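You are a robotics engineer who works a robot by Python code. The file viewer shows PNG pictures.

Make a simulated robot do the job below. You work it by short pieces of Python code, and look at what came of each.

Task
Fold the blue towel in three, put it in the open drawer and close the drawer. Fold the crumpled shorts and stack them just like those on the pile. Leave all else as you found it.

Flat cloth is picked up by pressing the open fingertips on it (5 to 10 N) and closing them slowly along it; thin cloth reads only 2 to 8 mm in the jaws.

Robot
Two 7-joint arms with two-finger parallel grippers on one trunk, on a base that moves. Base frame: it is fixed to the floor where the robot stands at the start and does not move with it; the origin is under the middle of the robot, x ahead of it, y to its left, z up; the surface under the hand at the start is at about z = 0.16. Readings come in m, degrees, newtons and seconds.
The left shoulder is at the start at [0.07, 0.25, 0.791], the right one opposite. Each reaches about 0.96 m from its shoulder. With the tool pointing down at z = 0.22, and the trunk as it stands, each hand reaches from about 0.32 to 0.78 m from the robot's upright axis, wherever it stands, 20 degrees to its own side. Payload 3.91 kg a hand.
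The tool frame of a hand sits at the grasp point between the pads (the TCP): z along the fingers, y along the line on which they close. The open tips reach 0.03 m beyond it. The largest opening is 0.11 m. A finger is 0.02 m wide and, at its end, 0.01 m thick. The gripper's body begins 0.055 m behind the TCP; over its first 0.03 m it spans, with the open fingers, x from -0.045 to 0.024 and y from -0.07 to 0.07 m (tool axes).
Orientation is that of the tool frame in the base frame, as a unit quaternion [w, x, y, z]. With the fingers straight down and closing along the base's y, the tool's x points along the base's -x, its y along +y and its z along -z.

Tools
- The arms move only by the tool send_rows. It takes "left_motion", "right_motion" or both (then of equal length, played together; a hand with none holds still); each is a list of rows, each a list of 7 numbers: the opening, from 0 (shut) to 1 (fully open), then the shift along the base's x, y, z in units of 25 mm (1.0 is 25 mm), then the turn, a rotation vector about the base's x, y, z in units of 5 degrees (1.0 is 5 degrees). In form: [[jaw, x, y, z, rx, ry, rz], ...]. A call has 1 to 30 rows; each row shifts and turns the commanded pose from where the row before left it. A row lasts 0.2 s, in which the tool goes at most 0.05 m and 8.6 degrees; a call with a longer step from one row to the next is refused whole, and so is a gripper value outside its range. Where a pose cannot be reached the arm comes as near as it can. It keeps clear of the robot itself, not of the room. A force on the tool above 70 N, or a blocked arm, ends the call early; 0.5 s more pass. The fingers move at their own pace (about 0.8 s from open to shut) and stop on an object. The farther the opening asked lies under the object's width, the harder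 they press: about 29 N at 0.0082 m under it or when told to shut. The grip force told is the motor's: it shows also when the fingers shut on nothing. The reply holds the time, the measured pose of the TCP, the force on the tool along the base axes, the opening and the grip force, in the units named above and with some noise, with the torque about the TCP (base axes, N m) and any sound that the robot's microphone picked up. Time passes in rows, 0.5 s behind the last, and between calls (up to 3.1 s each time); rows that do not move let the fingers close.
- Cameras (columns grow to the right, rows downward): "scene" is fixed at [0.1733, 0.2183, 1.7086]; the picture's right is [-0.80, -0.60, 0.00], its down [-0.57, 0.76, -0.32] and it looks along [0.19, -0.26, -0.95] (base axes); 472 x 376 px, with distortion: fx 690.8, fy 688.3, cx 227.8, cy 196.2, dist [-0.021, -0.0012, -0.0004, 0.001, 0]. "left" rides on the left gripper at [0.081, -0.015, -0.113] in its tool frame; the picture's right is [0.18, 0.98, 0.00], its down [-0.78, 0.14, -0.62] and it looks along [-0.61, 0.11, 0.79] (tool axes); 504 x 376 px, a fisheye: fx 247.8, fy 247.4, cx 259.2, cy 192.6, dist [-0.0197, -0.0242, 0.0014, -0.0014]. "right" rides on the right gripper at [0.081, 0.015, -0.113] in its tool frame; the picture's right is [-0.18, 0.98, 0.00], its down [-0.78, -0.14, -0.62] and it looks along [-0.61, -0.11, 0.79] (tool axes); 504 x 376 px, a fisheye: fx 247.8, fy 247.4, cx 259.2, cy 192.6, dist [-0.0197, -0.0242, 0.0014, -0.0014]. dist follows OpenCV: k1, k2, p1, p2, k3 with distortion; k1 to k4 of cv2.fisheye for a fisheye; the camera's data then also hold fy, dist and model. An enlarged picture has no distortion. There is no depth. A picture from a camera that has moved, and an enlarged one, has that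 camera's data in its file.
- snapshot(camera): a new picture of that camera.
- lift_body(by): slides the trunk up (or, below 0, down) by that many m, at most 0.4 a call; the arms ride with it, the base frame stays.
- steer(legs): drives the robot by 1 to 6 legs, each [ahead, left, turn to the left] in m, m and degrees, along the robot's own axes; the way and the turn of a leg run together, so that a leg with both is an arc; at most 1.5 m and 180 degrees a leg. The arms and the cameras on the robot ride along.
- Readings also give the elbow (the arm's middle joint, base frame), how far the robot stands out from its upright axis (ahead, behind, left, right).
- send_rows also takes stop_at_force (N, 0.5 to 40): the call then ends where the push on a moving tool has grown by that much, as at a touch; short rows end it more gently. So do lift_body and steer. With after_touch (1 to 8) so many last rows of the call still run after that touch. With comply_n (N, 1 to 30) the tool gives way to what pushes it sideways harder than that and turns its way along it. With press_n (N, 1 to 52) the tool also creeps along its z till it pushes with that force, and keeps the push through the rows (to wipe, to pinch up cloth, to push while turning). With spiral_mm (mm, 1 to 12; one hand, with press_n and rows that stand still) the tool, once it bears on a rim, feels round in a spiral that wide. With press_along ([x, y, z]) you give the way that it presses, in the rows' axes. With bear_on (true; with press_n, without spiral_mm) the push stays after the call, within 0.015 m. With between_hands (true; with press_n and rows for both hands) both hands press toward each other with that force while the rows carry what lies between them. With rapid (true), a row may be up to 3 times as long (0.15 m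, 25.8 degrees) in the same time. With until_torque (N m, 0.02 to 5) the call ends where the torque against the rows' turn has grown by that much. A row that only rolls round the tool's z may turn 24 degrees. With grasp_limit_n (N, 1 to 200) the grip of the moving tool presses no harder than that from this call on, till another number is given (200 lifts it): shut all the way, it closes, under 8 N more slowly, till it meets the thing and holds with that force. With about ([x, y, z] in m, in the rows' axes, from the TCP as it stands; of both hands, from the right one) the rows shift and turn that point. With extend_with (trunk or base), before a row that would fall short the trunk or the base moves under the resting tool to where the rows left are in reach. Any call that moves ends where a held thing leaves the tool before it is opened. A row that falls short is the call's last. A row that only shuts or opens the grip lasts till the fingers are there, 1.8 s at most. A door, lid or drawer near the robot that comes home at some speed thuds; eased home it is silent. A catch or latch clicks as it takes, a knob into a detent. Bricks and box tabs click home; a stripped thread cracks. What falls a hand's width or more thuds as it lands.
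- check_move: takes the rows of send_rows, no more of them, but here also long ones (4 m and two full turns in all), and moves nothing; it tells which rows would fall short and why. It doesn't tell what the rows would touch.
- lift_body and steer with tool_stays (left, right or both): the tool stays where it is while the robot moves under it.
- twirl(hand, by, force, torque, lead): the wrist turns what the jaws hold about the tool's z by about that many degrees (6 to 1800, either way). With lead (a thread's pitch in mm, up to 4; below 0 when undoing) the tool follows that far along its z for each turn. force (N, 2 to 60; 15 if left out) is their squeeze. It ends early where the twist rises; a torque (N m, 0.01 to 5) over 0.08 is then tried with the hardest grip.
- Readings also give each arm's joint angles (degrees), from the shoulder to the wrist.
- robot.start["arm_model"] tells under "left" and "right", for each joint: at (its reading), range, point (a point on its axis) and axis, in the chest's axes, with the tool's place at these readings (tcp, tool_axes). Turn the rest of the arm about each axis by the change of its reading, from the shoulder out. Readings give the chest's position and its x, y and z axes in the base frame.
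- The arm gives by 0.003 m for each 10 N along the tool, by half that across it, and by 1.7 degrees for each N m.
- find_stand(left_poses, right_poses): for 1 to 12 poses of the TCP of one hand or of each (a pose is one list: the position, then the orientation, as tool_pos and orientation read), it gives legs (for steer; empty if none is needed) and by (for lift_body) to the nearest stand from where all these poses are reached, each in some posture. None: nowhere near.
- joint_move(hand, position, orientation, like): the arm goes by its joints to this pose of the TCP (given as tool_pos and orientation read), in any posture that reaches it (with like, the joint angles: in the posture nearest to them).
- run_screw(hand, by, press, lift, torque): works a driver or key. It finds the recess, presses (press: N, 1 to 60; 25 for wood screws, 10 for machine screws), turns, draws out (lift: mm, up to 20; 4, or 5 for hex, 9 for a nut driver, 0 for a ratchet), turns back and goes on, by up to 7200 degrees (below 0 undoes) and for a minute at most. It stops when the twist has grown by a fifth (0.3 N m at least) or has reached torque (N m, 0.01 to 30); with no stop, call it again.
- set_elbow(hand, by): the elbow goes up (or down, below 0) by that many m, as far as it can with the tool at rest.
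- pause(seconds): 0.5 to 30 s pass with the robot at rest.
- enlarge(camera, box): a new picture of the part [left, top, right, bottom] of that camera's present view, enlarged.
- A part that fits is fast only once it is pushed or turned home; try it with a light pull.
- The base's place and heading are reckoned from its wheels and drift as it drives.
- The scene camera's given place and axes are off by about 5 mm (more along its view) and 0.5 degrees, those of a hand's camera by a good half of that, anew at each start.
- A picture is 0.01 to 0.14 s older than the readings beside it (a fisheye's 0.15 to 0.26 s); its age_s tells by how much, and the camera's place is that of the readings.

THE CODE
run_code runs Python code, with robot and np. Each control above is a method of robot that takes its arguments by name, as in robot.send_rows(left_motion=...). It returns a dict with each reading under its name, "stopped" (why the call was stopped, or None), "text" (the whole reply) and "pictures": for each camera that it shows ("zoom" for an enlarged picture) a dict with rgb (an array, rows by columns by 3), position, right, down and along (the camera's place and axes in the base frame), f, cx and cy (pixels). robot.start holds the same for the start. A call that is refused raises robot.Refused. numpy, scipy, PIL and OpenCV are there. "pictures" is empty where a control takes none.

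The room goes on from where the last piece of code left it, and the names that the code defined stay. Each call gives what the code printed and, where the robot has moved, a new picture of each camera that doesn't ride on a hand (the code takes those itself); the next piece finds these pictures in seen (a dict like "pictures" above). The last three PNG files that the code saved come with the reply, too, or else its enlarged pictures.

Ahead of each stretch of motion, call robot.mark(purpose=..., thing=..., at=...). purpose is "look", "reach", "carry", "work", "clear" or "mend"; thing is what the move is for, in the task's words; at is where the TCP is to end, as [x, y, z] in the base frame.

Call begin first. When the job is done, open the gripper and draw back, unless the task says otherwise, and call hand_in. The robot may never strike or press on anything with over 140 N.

Request:
begin()

```text
The code runs in /workdir/runs/start0.
t: 0.0
left_tool_pos: [0.4997, 0.036, 0.4076]
left_orientation: [0.0, -0.002, 1.0, 0.0]
left_ft_force: [0.0, 0.0, 0.0]
left_wrist_torque: [0.0, 0.0, 0.0]
left_opening: 0.1099
left_gripper_force: 0.0
left_joint angles: [51.3, 21.9, -72.2, 102.2, 55.2, -97.9, 72.2]
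left_elbow: [0.3688, 0.382, 0.5589]
right_tool_pos: [0.461, -0.3677, 0.36]
right_orientation: [0.003, -0.001, 1.0, -0.001]
right_ft_force: [0.0, 0.0, 0.0]
right_wrist_torque: [0.0, 0.0, 0.0]
right_opening: 0.1099
right_gripper_force: 0.1
right_joint angles: [7.6, 44.6, -18.6, 110.8, 45.0, -98.8, 27.8]
right_elbow: [0.127, -0.5259, 0.5071]
trunk travel left (down, up): [-0.226, 0.714]
robot x, y, heading: [0.0018, 0.001, 0.2]
stands out: [0.55, 0.29, 0.46, 0.61]
chest position: [0.0027, -0.0009, 0.7906]
chest axes: [[1.0, 0.0, -0.0031], [0.0, 1.0, 0.001], [0.0031, -0.001, 1.0]]
at 0 s; pictures: scene
```

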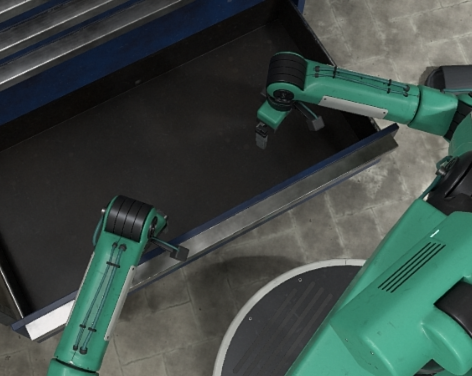

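```python
from PIL import Image
import cv2
print(robot.start.keys())
for k,v in robot.start.items():
    if k not in ('pictures','text'): print(k, v)
def save(p,name,scale=2):
    im=Image.fromarray(p['rgb']); im=im.resize((im.width*scale,im.height*scale),Image.LANCZOS); im.save(name)
for c in ['left','right','scene']:
    r=robot.snapshot(camera=c)
    p=r['pictures'][c]
    print({k:v for k,v in p.items() if k!='rgb'})
    save(p,c+'.png')
```

```text
dict_keys(['stopped', 'text', 't', 'left_tool_pos', 'left_orientation', 'left_ft_force', 'left_wrist_torque', 'left_opening', 'left_gripper_force', 'left_joint angles', 'left_elbow', 'right_tool_pos', 'right_orientation', 'right_ft_force', 'right_wrist_torque', 'right_opening', 'right_gripper_force', 'right_joint angles', 'right_elbow', 'trunk travel left (down, up)', 'robot x, y, heading', 'stands out', 'chest position', 'chest axes', 'pictures', 'arm_model'])
stopped None
t 0.0
left_tool_pos [0.4997, 0.036, 0.4076]
left_orientation [0.0, -0.002, 1.0, 0.0]
left_ft_force [0.0, 0.0, 0.0]
left_wrist_torque [0.0, 0.0, 0.0]
left_opening 0.1099
left_gripper_force 0.0
left_joint angles [51.3, 21.9, -72.2, 102.2, 55.2, -97.9, 72.2]
left_elbow [0.3688, 0.382, 0.5589]
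right_tool_pos [0.461, -0.3677, 0.36]
right_orientation [0.003, -0.001, 1.0, -0.001]
right_ft_force [0.0, 0.0, 0.0]
right_wrist_torque [0.0, 0.0, 0.0]
right_opening 0.1099
right_gripper_force 0.1
right_joint angles [7.6, 44.6, -18.6, 110.8, 45.0, -98.8, 27.8]
right_elbow [0.127, -0.5259, 0.5071]
trunk travel left (down, up) [-0.226, 0.714]
robot x, y, heading [0.0018, 0.001, 0.2]
stands out [0.55, 0.29, 0.46, 0.61]
chest position [0.0027, -0.0009, 0.7906]
chest axes [[1.0, 0.0, -0.0031], [0.0, 1.0, 0.001], [0.0031, -0.001, 1.0]]
arm_model {'left': {'at': [51.29, 21.92, -72.15, 102.22, 55.19, -97.87, 72.21], 'range': [[-66.0, 170.0], [-23.0, 147.0], [-147.0, 147.0], [2.0, 144.0], [-164.0, 164.0], [-115.0, 115.0], [-172.0, 172.0]], 'point': [[0.0675, 0.1752, 0.0004], [0.0675, 0.2508, 0.0003], [0.1546, 0.2955, -0.0691], [0.3672, 0.3822, -0.2306], [0.4194, 0.2742, -0.2251], [0.4961, 0.0372, -0.1896], [0.4964, 0.0371, -0.2446]], 'axis': [[0.0, -1.0, 0.001], [0.6229, 0.0008, 0.7823], [-0.7257, -0.3728, 0.5782], [-0.5034, -0.2851, -0.8156], [-0.3046, 0.9419, -0.1413], [-0.9512, -0.3084, -0.005], [-0.0061, 0.0026, 1.0]], 'slides': [False, False, False, False, False, False, False], 'tcp': [0.4972, 0.0368, -0.3796], 'tool_axes': [[-1.0, -0.003, -0.0061], [-0.003, 1.0, -0.0026], [0.0061, -0.0026, -1.0]]}, 'right': {'at': [7.58, 44.62, -18.59, 110.84, 44.98, -98.84, 27.79], 'range': [[-66.0, 170.0], [-23.0, 147.0], [-147.0, 147.0], [2.0, 144.0], [-164.0, 164.0], [-115.0, 115.0], [-172.0, 172.0]], 'point': [[0.0675, -0.1736, 0.0007], [0.0675, -0.2492, 0.0008], [0.0791, -0.3336, -0.0838], [0.1253, -0.5259, -0.283], [0.2372, -0.4827, -0.2775], [0.4566, -0.3665, -0.2366], [0.4572, -0.3666, -0.2916]], 'axis': [[0.0, -1.0, 0.001], [-0.9909, -0.0001, -0.1349], [0.096, -0.703, -0.7046], [0.226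, -0.674, 0.7033], [0.8718, 0.4621, 0.1627], [0.4671, -0.8842, 0.0083], [0.012, -0.0031, -0.9999]], 'slides': [False, False, False, False, False, False, False], 'tcp': [0.4589, -0.367, -0.4266], 'tool_axes': [[-0.9999, -0.0011, -0.012], [-0.001, 1.0, -0.0031], [0.012, -0.0031, -0.9999]]}}
{'position': array([0.4199, 0.0212, 0.5203]), 'right': array([-1.809e-01,  9.835e-01, -8.000e-04]), 'down': array([0.7758, 0.1432, 0.6144]), 'along': array([ 0.6044,  0.1105, -0.789 ]), 'f': 247.8, 'cx': 259.2, 'cy': 192.6, 'fy': 247.4, 'dist': array([-0.0197, -0.0242,  0.0014, -0.0014]), 'model': 'fisheye', 'age_s': 0.229}
{'position': array([ 0.3786, -0.3542,  0.473 ]), 'right': array([ 1.774e-01,  9.841e-01, -5.000e-04]), 'down': array([ 0.7728, -0.139 ,  0.6192]), 'along': array([ 0.6094, -0.1102, -0.7852]), 'f': 247.8, 'cx': 259.2, 'cy': 192.6, 'fy': 247.4, 'dist': array([-0.0197, -0.0242,  0.0014, -0.0014]), 'model': 'fisheye', 'age_s': 0.213}
{'position': array([0.1733, 0.2183, 1.7086]), 'right': array([-0.7995, -0.6007,  0.    ]), 'down': array([-0.569 ,  0.7573, -0.3204]), 'along': array([ 0.1925, -0.2562, -0.9473]), 'f': 690.8, 'cx': 227.8, 'cy': 196.2, 'fy': 688.3, 'dist': array([-0.021 , -0.0012, -0.0004,  0.001 ,  0.    ]), 'model': 'radial', 'age_s': 0.058}
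at 0 s; pictures: left.png, right.png, scene.png
```

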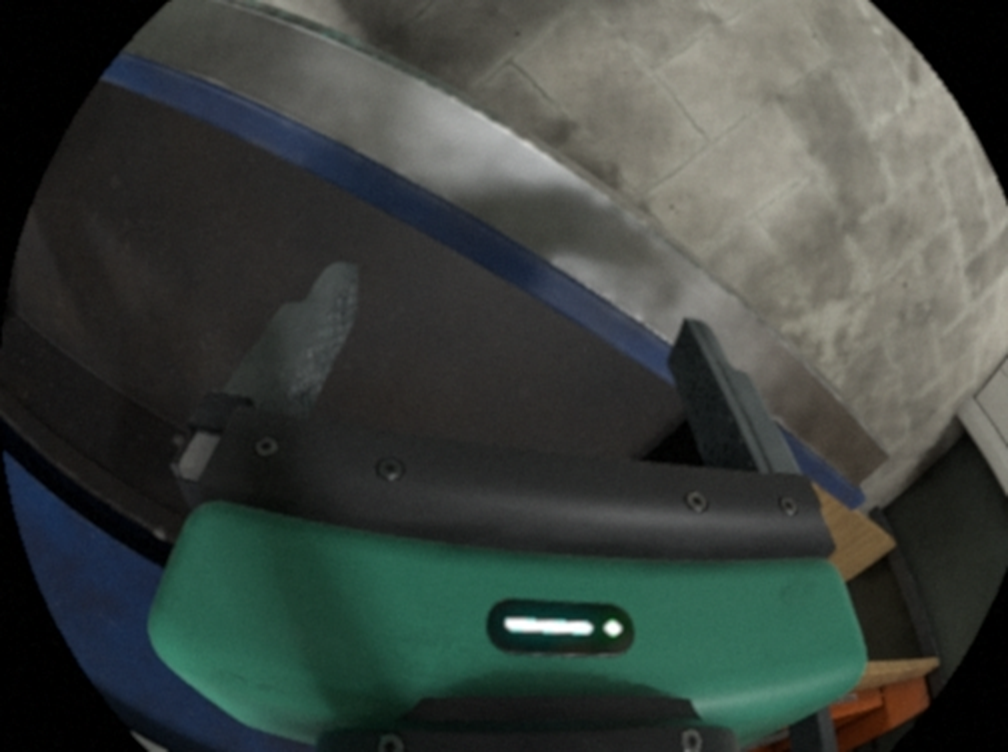

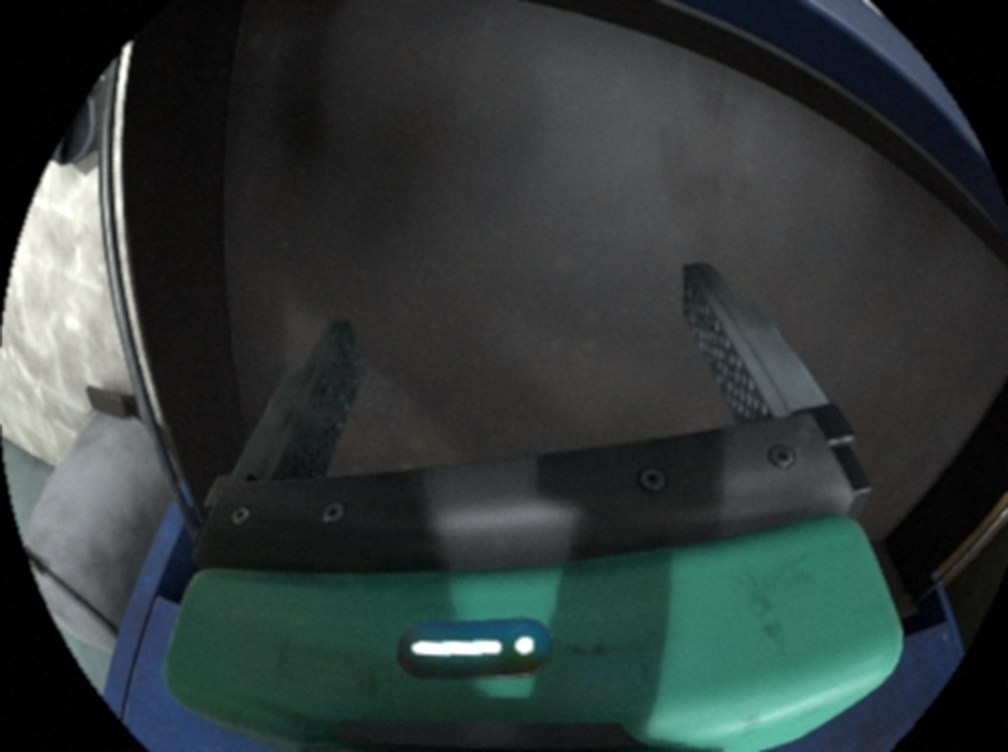

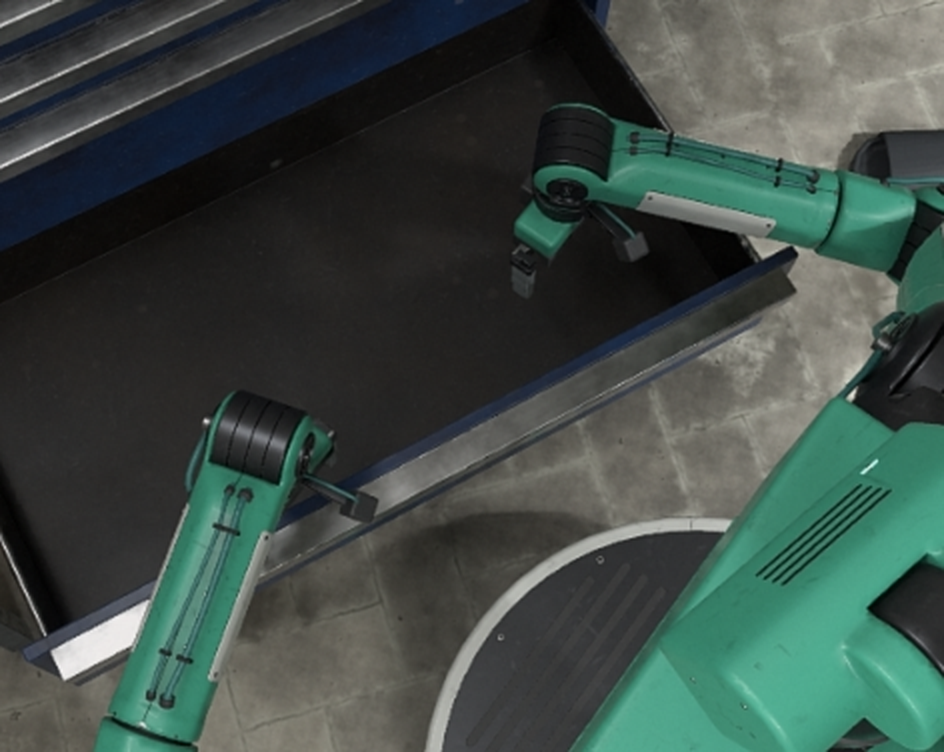

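```python
from scipy.spatial.transform import Rotation as Rot
def ray(p,u,v):
    u=np.atleast_1d(np.array(u,float)); v=np.atleast_1d(np.array(v,float))
    fx=p['f']; fy=p.get('fy',fx)
    K=np.array([[fx,0,p['cx']],[0,fy,p['cy']],[0,0,1.]])
    m=p.get('model',None)
    if m=='fisheye':
        xd=(u-p['cx'])/fx; yd=(v-p['cy'])/fy
        td=np.hypot(xd,yd); th=td.copy(); k=p['dist']
        for i in range(20):
            t2=th*th
            f=th*(1+k[0]*t2+k[1]*t2**2+k[2]*t2**3+k[3]*t2**4)-td
            df=1+3*k[0]*t2+5*k[1]*t2**2+7*k[2]*t2**3+9*k[3]*t2**4
            th=th-f/df
        s=np.sin(th)/np.maximum(td,1e-9)
        d=np.stack([xd*s,yd*s,np.cos(th)],1)
    else:
        D=np.array(p['dist']) if 'dist' in p and p['dist'] is not None else np.zeros(5)
        n=cv2.undistortPoints(np.stack([u,v],1).reshape(-1,1,2),K,D).reshape(-1,2)
        d=np.c_[n,np.ones(len(n))]
    R=np.stack([p['right'],p['down'],p['along']],0)
    d=d@R
    return d/np.linalg.norm(d,axis=1,keepdims=True)
def onz(p,u,v,z):
    d=ray(p,u,v); o=np.array(p['position'])
    t=(z-o[2])/d[:,2]
    r=o+d*t[:,None]
    return r[0] if len(r)==1 else r
def proj(p,P):
    P=np.atleast_2d(np.array(P,float))
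    R=np.stack([p['right'],p['down'],p['along']],0)
    c=(P-np.array(p['position']))@R.T
    fx=p['f']; fy=p.get('fy',fx); m=p.get('model',None)
    if m=='fisheye':
        r=np.hypot(c[:,0],c[:,1]); th=np.arctan2(r,c[:,2]); k=p['dist']; t2=th*th
        td=th*(1+k[0]*t2+k[1]*t2**2+k[2]*t2**3+k[3]*t2**4)
        s=td/np.maximum(r,1e-9)
        uv=np.stack([c[:,0]*s*fx+p['cx'],c[:,1]*s*fy+p['cy']],1)
        uv[th>1.25]=-1000
    else:
        x=c[:,0]/c[:,2]; y=c[:,1]/c[:,2]
        if 'dist' in p and p['dist'] is not None:
            k=p['dist']; r2=x*x+y*y; rad=1+k[0]*r2+k[1]*r2**2+k[4]*r2**3
            x,y=x*rad+2*k[2]*x*y+k[3]*(r2+2*x*x), y*rad+k[2]*(r2+2*y*y)+2*k[3]*x*y
        uv=np.stack([x*fx+p['cx'],y*fy+p['cy']],1)
        uv[c[:,2]<=0]=-1000
    return uv
def tri(obs):
    A=np.zeros((3,3)); b=np.zeros(3); L=[]
    for p,u,v in obs:
        d=ray(p,u,v)[0]; o=np.array(p['position']); M=np.eye(3)-np.outer(d,d); A+=M; b+=M@o; L.append((M,o))
    x=np.linalg.solve(A,b)
    return x,[round(float(np.linalg.norm(M@(x-o))),4) for M,o in L]
def snap(c):
    return robot.snapshot(camera=c)['pictures'][c]
S0=snap('scene'); L0=snap('left'); R0=snap('right')
np.set_printoptions(precision=4,suppress=True)
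for n,(u,v),z in [('floor far right',(562/2,35/2),0.16),('floor far left',(0,302/2),0.16),('front top R',(792/2,250/2),0.27),('front top L',(22/2,654/2),0.27),('handle R',(797/2,290/2),0.27),('handle L',(64/2,680/2),0.27),('floor left near',(70/2,620/2),0.16)]:
    print(n,onz(S0,u,v,z))
print(tri([(S0,22/2,654/2),(L0,864/2,500/2)]))
print(tri([(S0,64/2,680/2),(L0,888/2,457/2)]))
r=robot.enlarge(camera='scene',box=[0,0,236,188])
r=robot.enlarge(camera='scene',box=[236,0,472,188])
r=robot.enlarge(camera='scene',box=[0,188,236,376])
```

```text
floor far right [ 0.673  -0.6766  0.16  ]
floor far left [1.0001 0.0389 0.16  ]
front top R [ 0.2624 -0.5386  0.27  ]
front top L [0.6525 0.329  0.27  ]
handle R [ 0.2312 -0.5     0.27  ]
handle L [0.5997 0.3225 0.27  ]
floor left near [0.6717 0.2765 0.16  ]
(array([0.6255, 0.3254, 0.3385]), [0.0043, 0.0043])
(array([0.579 , 0.3182, 0.3355]), [0.0013, 0.0013])
at 0 s; pictures: 008_zoom.png, 009_zoom.png, 010_zoom.png
```

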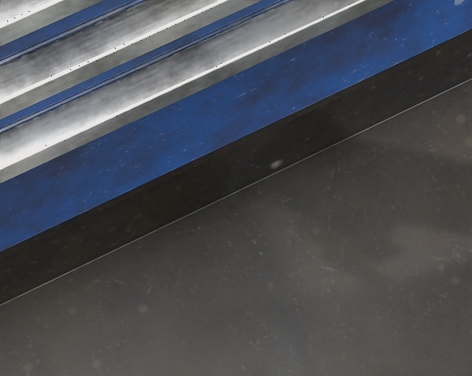

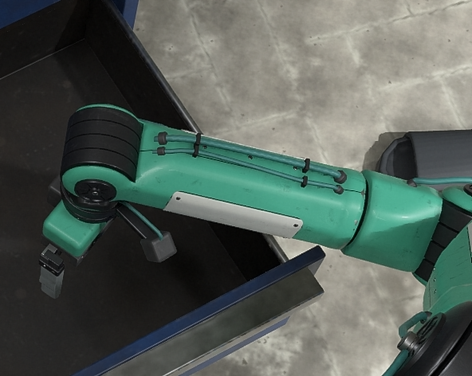

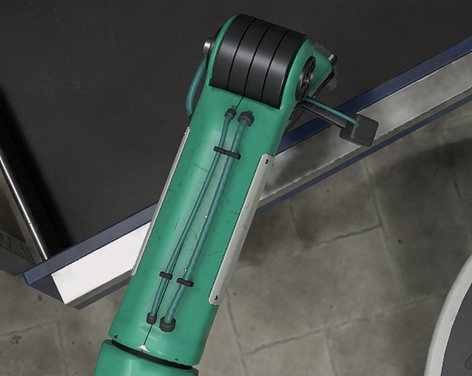

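```python
robot.mark(purpose="look",thing="blue towel",at=[0.5,0.036,0.81])
r=robot.lift_body(by=0.4)
print(r['text'])
L1=snap('left'); R1=snap('right')
def saver(p,name,scale=2,rot=True,gamma=0.8):
    a=(255*(p['rgb']/255.)**gamma).astype(np.uint8)
    im=Image.fromarray(a); im=im.resize((im.width*scale,im.height*scale),Image.LANCZOS)
    if rot: im=im.rotate(180)
    im.save(name)
saver(L1,'left.png'); saver(R1,'right.png')
```

```text
t: 5.5
left_tool_pos: [0.5004, 0.0357, 0.8071]
left_orientation: [-0.001, -0.002, 1.0, 0.0]
left_ft_force: [-0.1, 0.1, -0.2]
left_wrist_torque: [-0.02, -0.03, -0.01]
left_opening: 0.1099
left_gripper_force: 0.0
left_joint angles: [51.3, 22.0, -72.3, 102.3, 55.2, -97.9, 72.3]
left_elbow: [0.369, 0.3821, 0.9591]
right_tool_pos: [0.4612, -0.3681, 0.7595]
right_orientation: [0.003, -0.001, 1.0, 0.0]
right_ft_force: [-0.3, 0.0, -0.2]
right_wrist_torque: [-0.01, -0.02, 0.01]
right_opening: 0.1099
right_gripper_force: 0.0
right_joint angles: [7.3, 44.6, -18.5, 110.9, 45.0, -98.8, 27.8]
right_elbow: [0.1261, -0.5259, 0.907]
trunk travel left (down, up): [-0.626, 0.314]
robot x, y, heading: [0.0018, 0.001, 0.2]
stands out: [0.55, 0.29, 0.46, 0.61]
chest position: [0.0036, -0.0012, 1.1907]
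chest axes: [[1.0, 0.0, -0.0031], [0.0, 1.0, 0.001], [0.0031, -0.001, 1.0]]
at 6 s; pictures: scene, left.png, right.png
```

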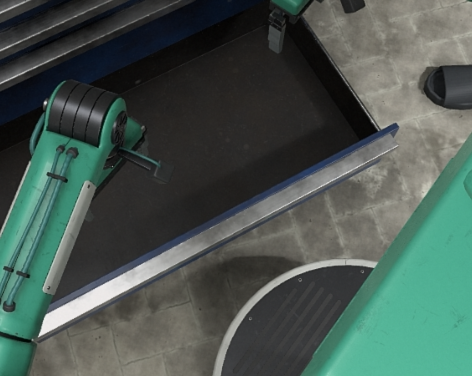

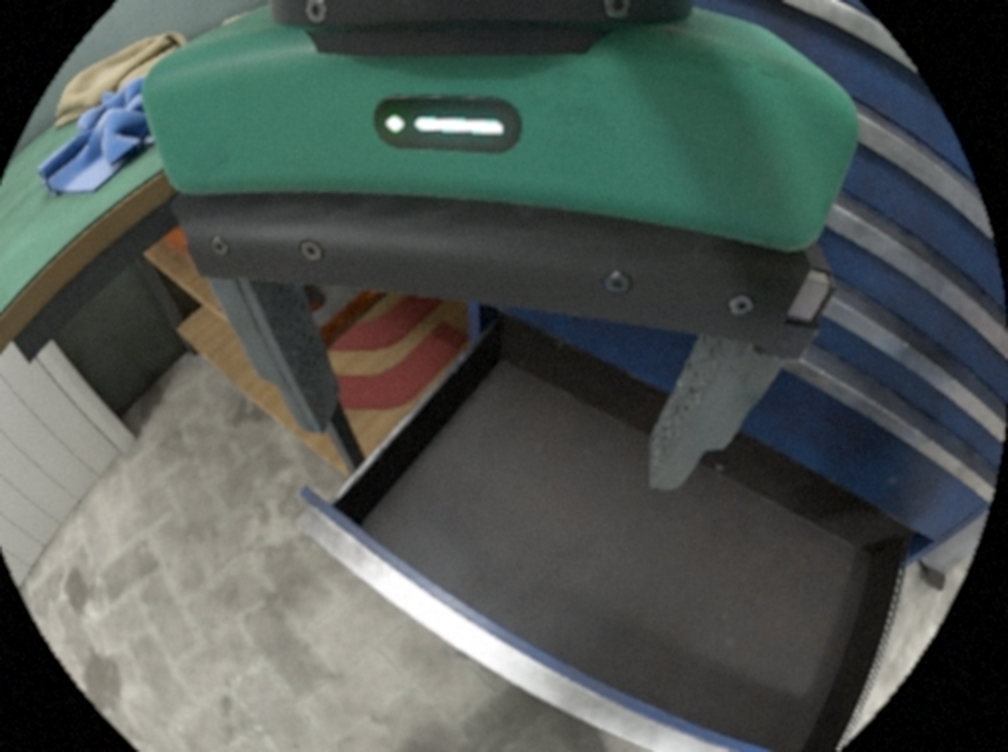

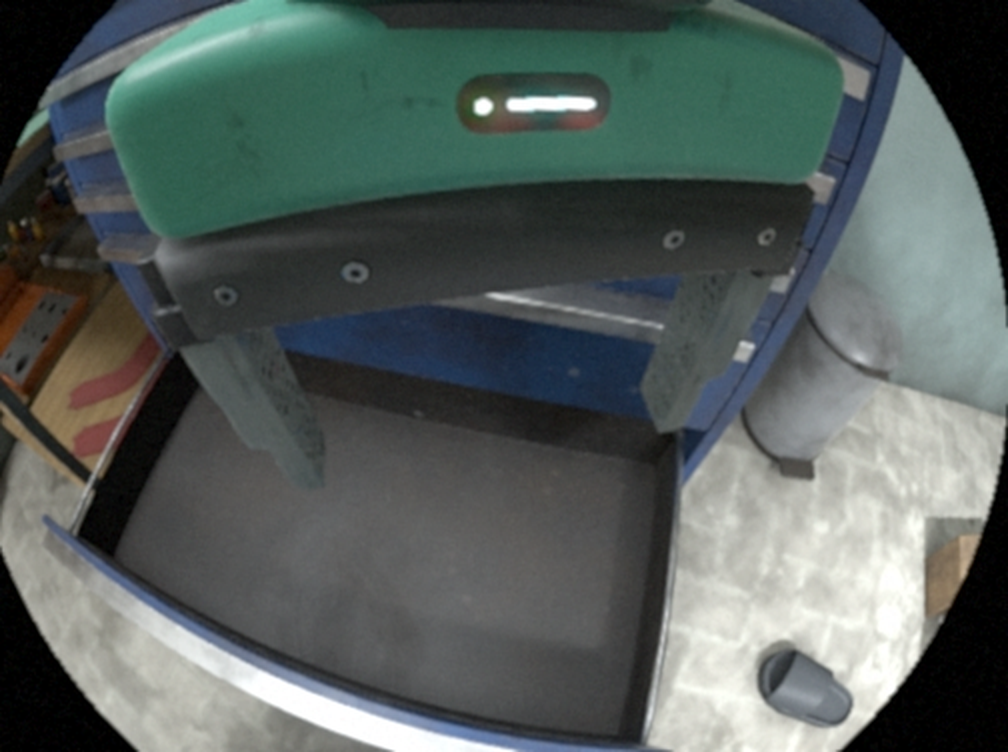

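```python
r=robot.enlarge(camera='left',box=[384,256,504,376]); Z=r['pictures']['zoom']; print({k:v for k,v in Z.items() if k!='rgb'}, Z['rgb'].shape)
saver(Z,'z1.png')
r=robot.enlarge(camera='left',box=[330,100,504,290]); Z2=r['pictures']['zoom']
saver(Z2,'z2.png')
def un(u,v,s=2): return (504-u/s-0.5, 376-v/s-0.5)
for n,uv in [('edge1',(165,172)),('edge2',(0,315)),('blue corner',(50,190)),('tan',(120,70))]:
    d=ray(L1,*un(*uv))[0]; print(n,d,[onz(L1,*un(*uv),z) for z in (0.6,0.7,0.75)])
for n,uv in [('white base',(135,445)),('white base2',(25,585)),('dark base',(190,352))]:
    print(n,onz(L1,*un(*uv),0))
for n,uv in [('slipper',(805,690)),('bin',(795,465)),('box',(930,615))]:
    print(n,onz(R1,*un(*uv),0))
```

```text
{'position': array([0.4204, 0.021 , 0.9199]), 'right': array([-0.1806,  0.9836,  0.0004]), 'down': array([0.7767, 0.1423, 0.6136]), 'along': array([ 0.6034,  0.1111, -0.7896]), 'f': 271.9, 'cx': -79.2, 'cy': -79.2, 'age_s': 0.231} (504, 504, 3)
edge1 [ 0.6017  0.7222 -0.3411] [array([0.9847, 0.6983, 0.6   ]), array([0.8083, 0.4866, 0.7   ]), array([0.7201, 0.3807, 0.75  ])]
edge2 [ 0.2178  0.9142 -0.3419] [array([0.6242, 0.8764, 0.6   ]), array([0.5605, 0.609 , 0.7   ]), array([0.5286, 0.4753, 0.75  ])]
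blue corner [ 0.4298  0.8714 -0.2363] [array([1.0023, 1.2007, 0.6   ]), array([0.8204, 0.8319, 0.7   ]), array([0.7294, 0.6475, 0.75  ])]
tan [ 0.6178  0.7793 -0.1049] [array([2.3046, 2.3979, 0.6   ]), array([1.7156, 1.6549, 0.7   ]), array([1.4211, 1.2834, 0.75  ])]
white base [0.7067 0.9955 0.    ]
white base2 [0.1577 1.248  0.    ]
dark base [1.0211 0.9796 0.    ]
slipper [ 0.1677 -0.9322 -0.    ]
bin [ 0.6527 -1.1028  0.    ]
box [ 0.119  -1.3804 -0.    ]
at 6 s; pictures: z1.png, z2.png
```

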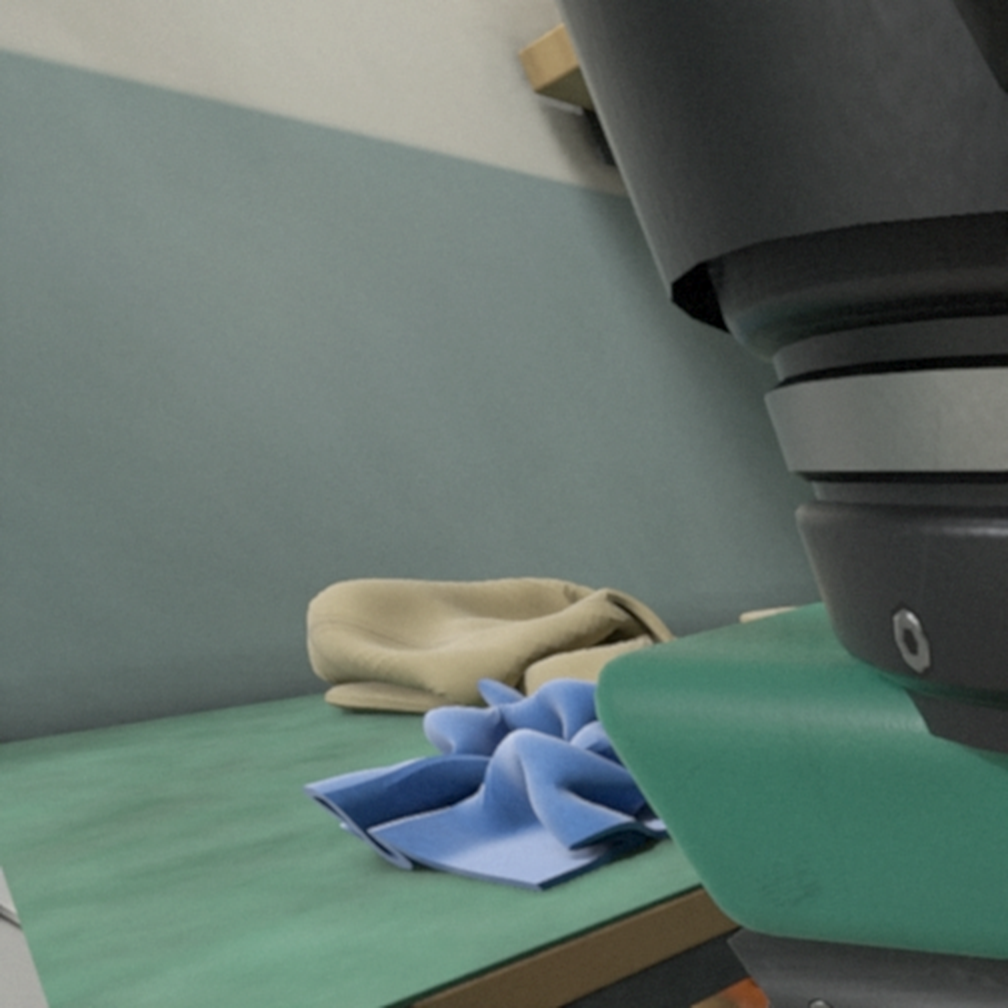

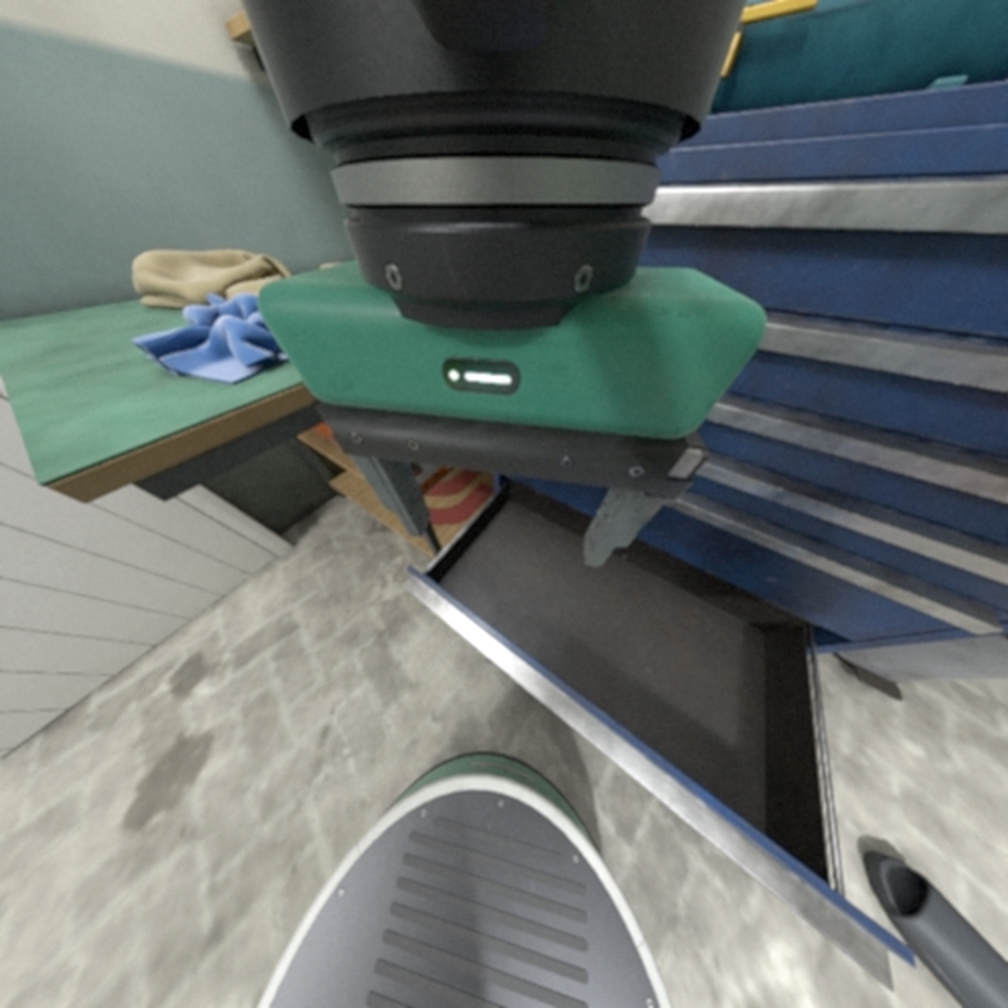

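```python
print({k:v for k,v in Z2.items() if k!='rgb'}, Z2['rgb'].shape)
robot.mark(purpose="look",thing="blue towel",at=[0.5,0.036,1.11])
r=robot.lift_body(by=0.3)
print(r['text'])
L2=snap('left'); R2=snap('right')
saver(L2,'left.png'); saver(R2,'right.png')
r=robot.enlarge(camera='left',box=[330,100,504,290]); Z3=r['pictures']['zoom']
print({k:v for k,v in Z3.items() if k!='rgb'}, Z3['rgb'].shape)
saver(Z3,'z3.png')
```

```text
{'position': array([0.4204, 0.021 , 0.9199]), 'right': array([-0.1806,  0.9836,  0.0004]), 'down': array([0.7767, 0.1423, 0.6136]), 'along': array([ 0.6034,  0.1111, -0.7896]), 'f': 117.5, 'cx': 251.8, 'cy': 251.8, 'age_s': 0.231} (504, 504, 3)
t: 9.8
left_tool_pos: [0.5008, 0.0353, 1.1072]
left_orientation: [-0.001, -0.002, 1.0, 0.0]
left_ft_force: [-0.2, -0.3, -0.3]
left_wrist_torque: [0.02, -0.03, -0.01]
left_opening: 0.1099
left_gripper_force: 0.1
left_joint angles: [51.3, 22.0, -72.3, 102.4, 55.2, -97.9, 72.4]
left_elbow: [0.3689, 0.3822, 1.2589]
right_tool_pos: [0.462, -0.3683, 1.0594]
right_orientation: [0.003, -0.001, 1.0, 0.0]
right_ft_force: [-0.1, -0.1, 0.3]
right_wrist_torque: [0.0, -0.02, 0.01]
right_opening: 0.1099
right_gripper_force: 0.0
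right_joint angles: [7.3, 44.7, -18.5, 111.0, 45.0, -98.8, 27.8]
right_elbow: [0.1262, -0.5268, 1.2072]
trunk travel left (down, up): [-0.926, 0.014]
robot x, y, heading: [0.0018, 0.001, 0.2]
stands out: [0.55, 0.29, 0.46, 0.61]
chest position: [0.005, -0.0017, 1.4902]
chest axes: [[1.0, 0.0001, -0.0033], [0.0, 1.0, 0.001], [0.0033, -0.001, 1.0]]
{'position': array([0.421 , 0.0206, 1.2198]), 'right': array([-0.1809,  0.9835,  0.0006]), 'down': array([0.7769, 0.1425, 0.6134]), 'along': array([ 0.6031,  0.1115, -0.7898]), 'f': 117.5, 'cx': 251.8, 'cy': 251.8, 'age_s': 0.239} (504, 504, 3)
at 10 s; pictures: scene, left.png, right.png, z3.png
```

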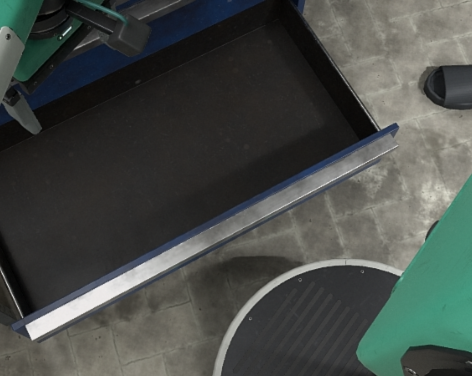

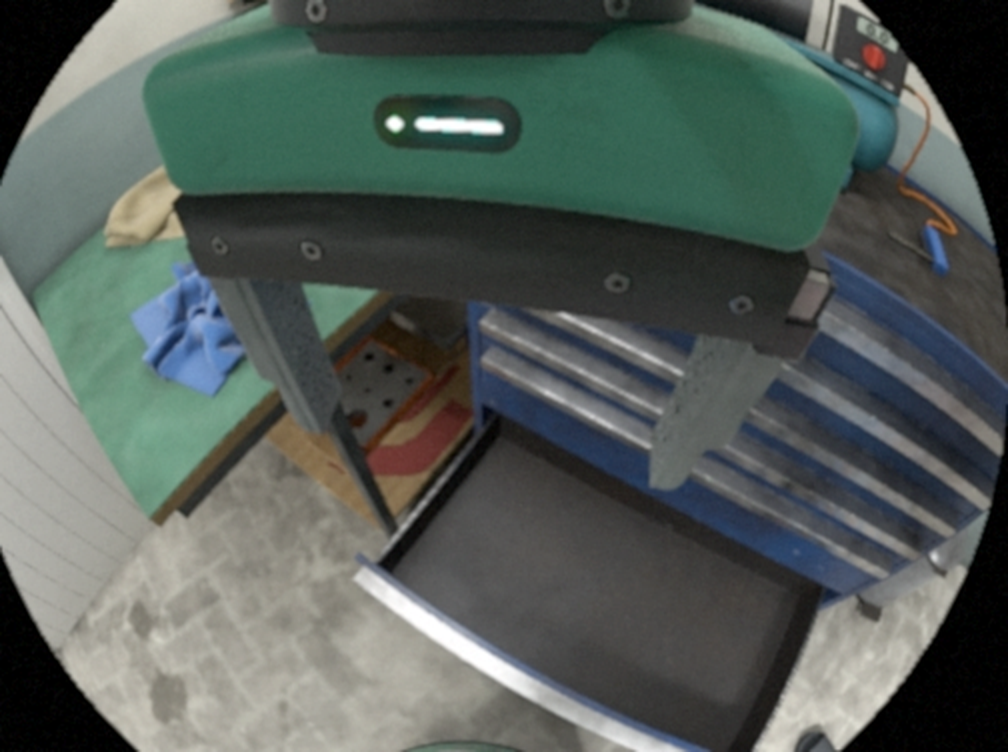

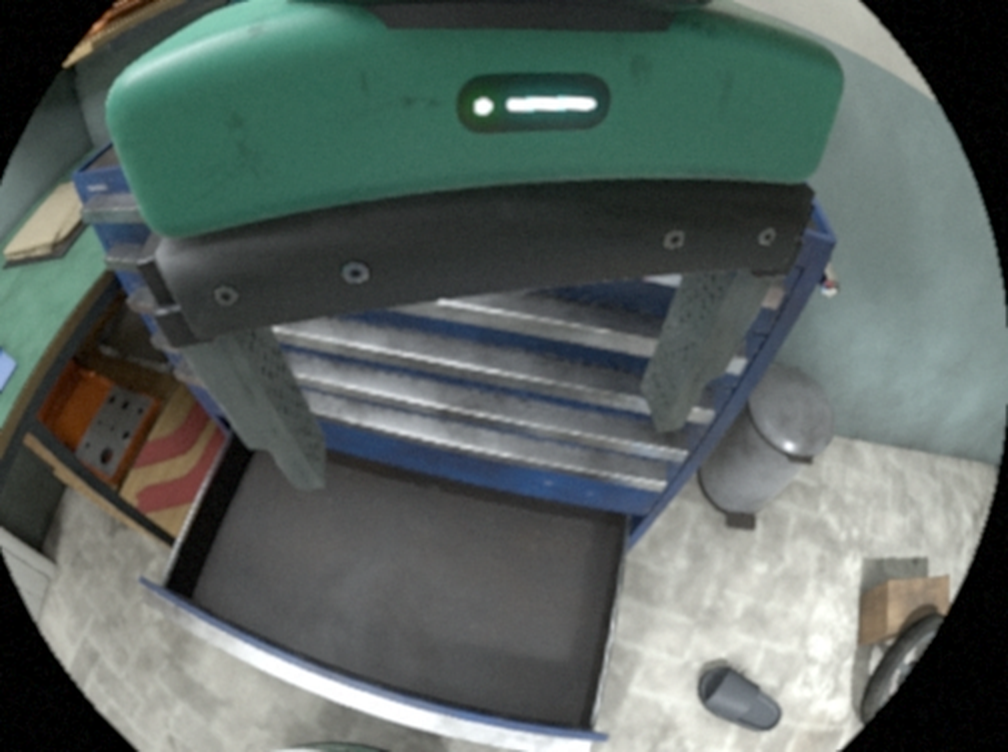

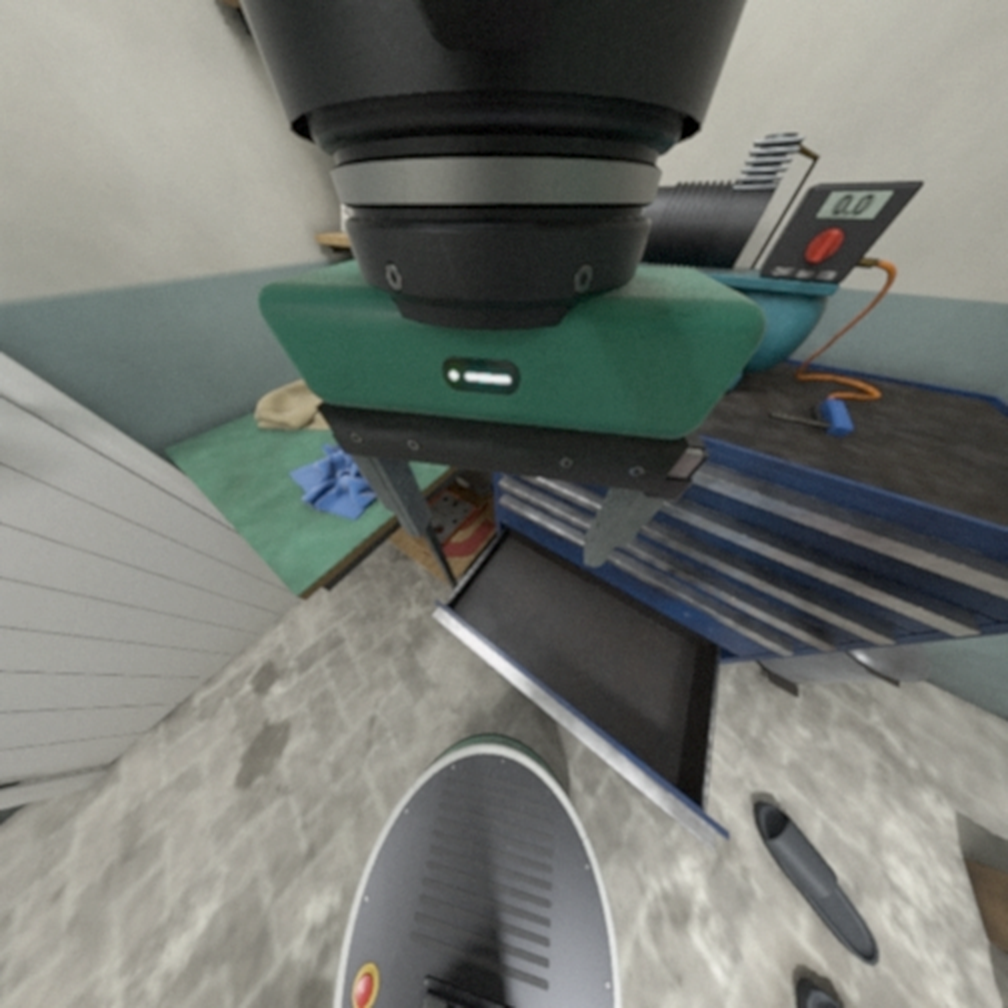

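```python
def uz(u,v,s=2,W=504,H=504): return (W-u/s-0.5, H-v/s-0.5)
print('corner',tri([(Z2,*uz(40,485)),(Z3,*uz(300,597))]))
print('towel corner',tri([(Z2,*uz(233,382)),(Z3,*uz(355,519))]))
print('towel corner2',tri([(Z2,*uz(134,340)),(Z3,*uz(291,474))]))
print('shorts',tri([(Z2,*uz(143,303)),(Z3,*uz(260,427))]))
def ortho(p,z,x0,x1,y0,y1,res=0.004):
    # picture: up=+x, left=+y
    xs=np.arange(x1,x0,-res); ys=np.arange(y1,y0,-res)
    X,Y=np.meshgrid(xs,ys,indexing='ij')
    uv=proj(p,np.stack([X.ravel(),Y.ravel(),np.full(X.size,z)],1)).astype(np.float32)
    return cv2.remap(p['rgb'],uv[:,0].reshape(X.shape),uv[:,1].reshape(X.shape),cv2.INTER_CUBIC)
def grid(im,x0,x1,y0,y1,res,step=0.2):
    im=im.copy()
    for x in np.arange(np.ceil(x0/step)*step,x1,step):
        r=int((x1-x)/res); cv2.line(im,(0,r),(im.shape[1],r),(255,255,0),1); cv2.putText(im,'%.2f'%x,(2,r-2),0,0.4,(255,0,0),1)
    for y in np.arange(np.ceil(y0/step)*step,y1,step):
        c=int((y1-y)/res); cv2.line(im,(c,0),(c,im.shape[0]),(255,255,0),1); cv2.putText(im,'%.2f'%y,(c+2,12),0,0.4,(255,0,0),1)
    return im
r=robot.enlarge(camera='right',box=[330,100,504,290]); Z4=r['pictures']['zoom']
saver(Z4,'z4.png')
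B=(-1.0,2.4,-1.6,2.0)
Image.fromarray(grid(ortho(Z3,0.0,*B),*B,0.004,0.5)).save('o0.png')
Image.fromarray(grid(ortho(Z3,0.72,*B),*B,0.004,0.5)).save('o1.png')
```

```text
corner (array([0.4784, 0.4043, 0.7821]), [0.0007, 0.0007])
towel corner (array([0.6505, 0.4006, 0.7837]), [0.0003, 0.0003])
towel corner2 (array([0.7321, 0.6336, 0.7933]), [0.0107, 0.0107])
shorts (array([0.9093, 0.881 , 0.7886]), [0.0004, 0.0004])
at 10 s; pictures: z4.png, o0.png, o1.png
```

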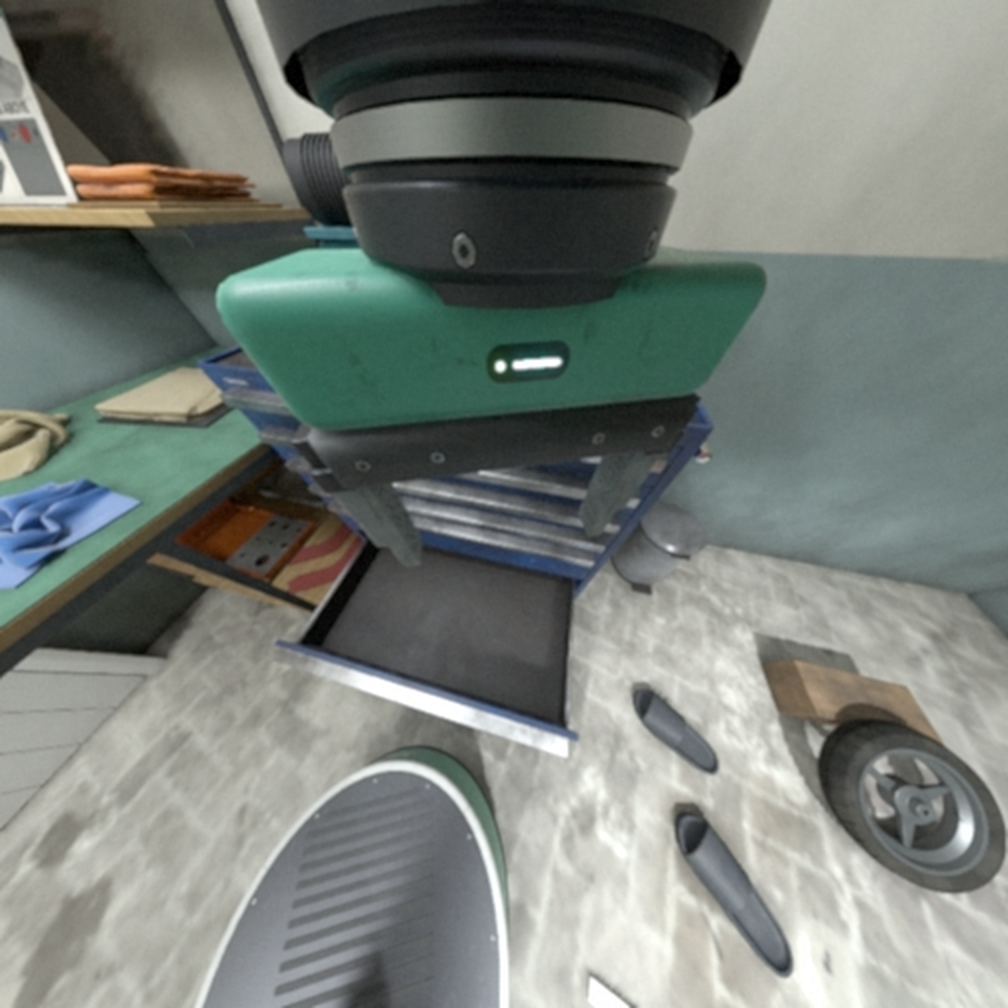

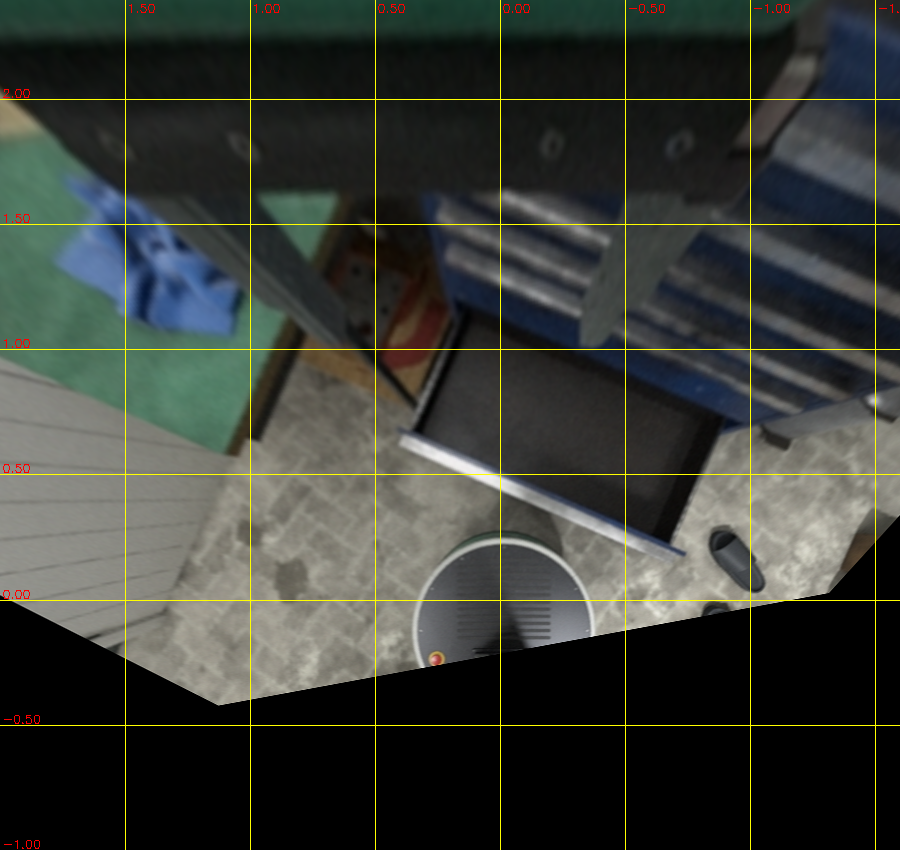

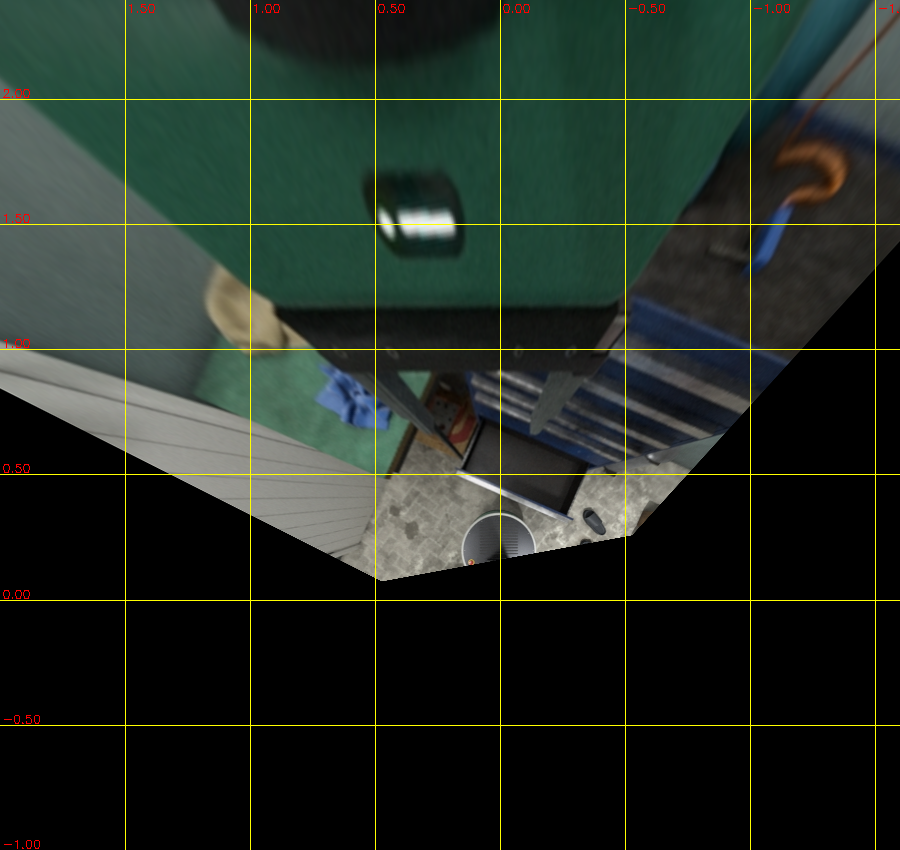

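```python
zt=0.783
pts={'corner':onz(Z3,*uz(300,597),zt),'far left':onz(Z3,*uz(165,448),zt),'edge':onz(Z3,*uz(450,467),zt),
'edgeR1':onz(Z4,*uz(0,627),zt),'edgeR2':onz(Z4,*uz(262,444),zt),'pileA':onz(Z4,*uz(97,419),zt),'pileB':onz(Z4,*uz(209,427),zt),'pileC':onz(Z4,*uz(180,370),zt+0.02),'back':onz(Z4,*uz(215,348),zt),'back2':onz(Z4,*uz(50,410),zt)}
for k,v in pts.items(): print(k,v)
print(np.degrees(np.arctan2(*(pts['far left']-pts['corner'])[[1,0]])),np.degrees(np.arctan2(*(pts['edge']-pts['corner'])[[1,0]])),np.degrees(np.arctan2(*(pts['edgeR2']-pts['edgeR1'])[[1,0]])))
A=onz(S0,792/2,250/2,0.338); Bq=onz(S0,22/2,654/2,0.338); print(A,Bq,np.degrees(np.arctan2(*(Bq-A)[[1,0]])))
r=robot.enlarge(camera='right',box=[440,230,504,320]); Z5=r['pictures']['zoom']; print({k:v for k,v in Z5.items() if k!='rgb'}, Z5['rgb'].shape)
saver(Z5,'z5.png')
r=robot.enlarge(camera='left',box=[375,160,470,290]); Z6=r['pictures']['zoom']; print({k:v for k,v in Z6.items() if k!='rgb'}, Z6['rgb'].shape)
saver(Z6,'z6.png')
```

```text
corner [0.4789 0.4035 0.783 ]
far left [0.7774 1.079  0.783 ]
edge [0.8501 0.2451 0.783 ]
edgeR1 [0.5834 0.3707 0.783 ]
edgeR2 [0.9892 0.1801 0.783 ]
pileA [1.203  0.7091 0.783 ]
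pileB [1.0996 0.362  0.783 ]
pileC [1.4756 0.6338 0.803 ]
back [1.7596 0.6826 0.783 ]
back2 [1.2859 0.8937 0.783 ]
66.16320568935325 -23.10785500826147 -25.15848500006926
[ 0.2582 -0.5028  0.338 ] [0.6298 0.3237 0.338 ] 65.7893486287157
{'position': array([ 0.3797, -0.3551,  1.1723]), 'right': array([ 0.1774,  0.9841, -0.    ]), 'down': array([ 0.7736, -0.1394,  0.6181]), 'along': array([ 0.6083, -0.1097, -0.7861]), 'f': 258.2, 'cx': -50.0, 'cy': -50.0, 'age_s': 0.189} (504, 504, 3)
{'position': array([0.421 , 0.0206, 1.2198]), 'right': array([-0.1809,  0.9835,  0.0006]), 'down': array([0.7769, 0.1425, 0.6134]), 'along': array([ 0.6031,  0.1115, -0.7898]), 'f': 604.7, 'cx': -309.3, 'cy': 120.5, 'age_s': 0.239} (504, 504, 3)
at 10 s; pictures: z5.png, z6.png
```

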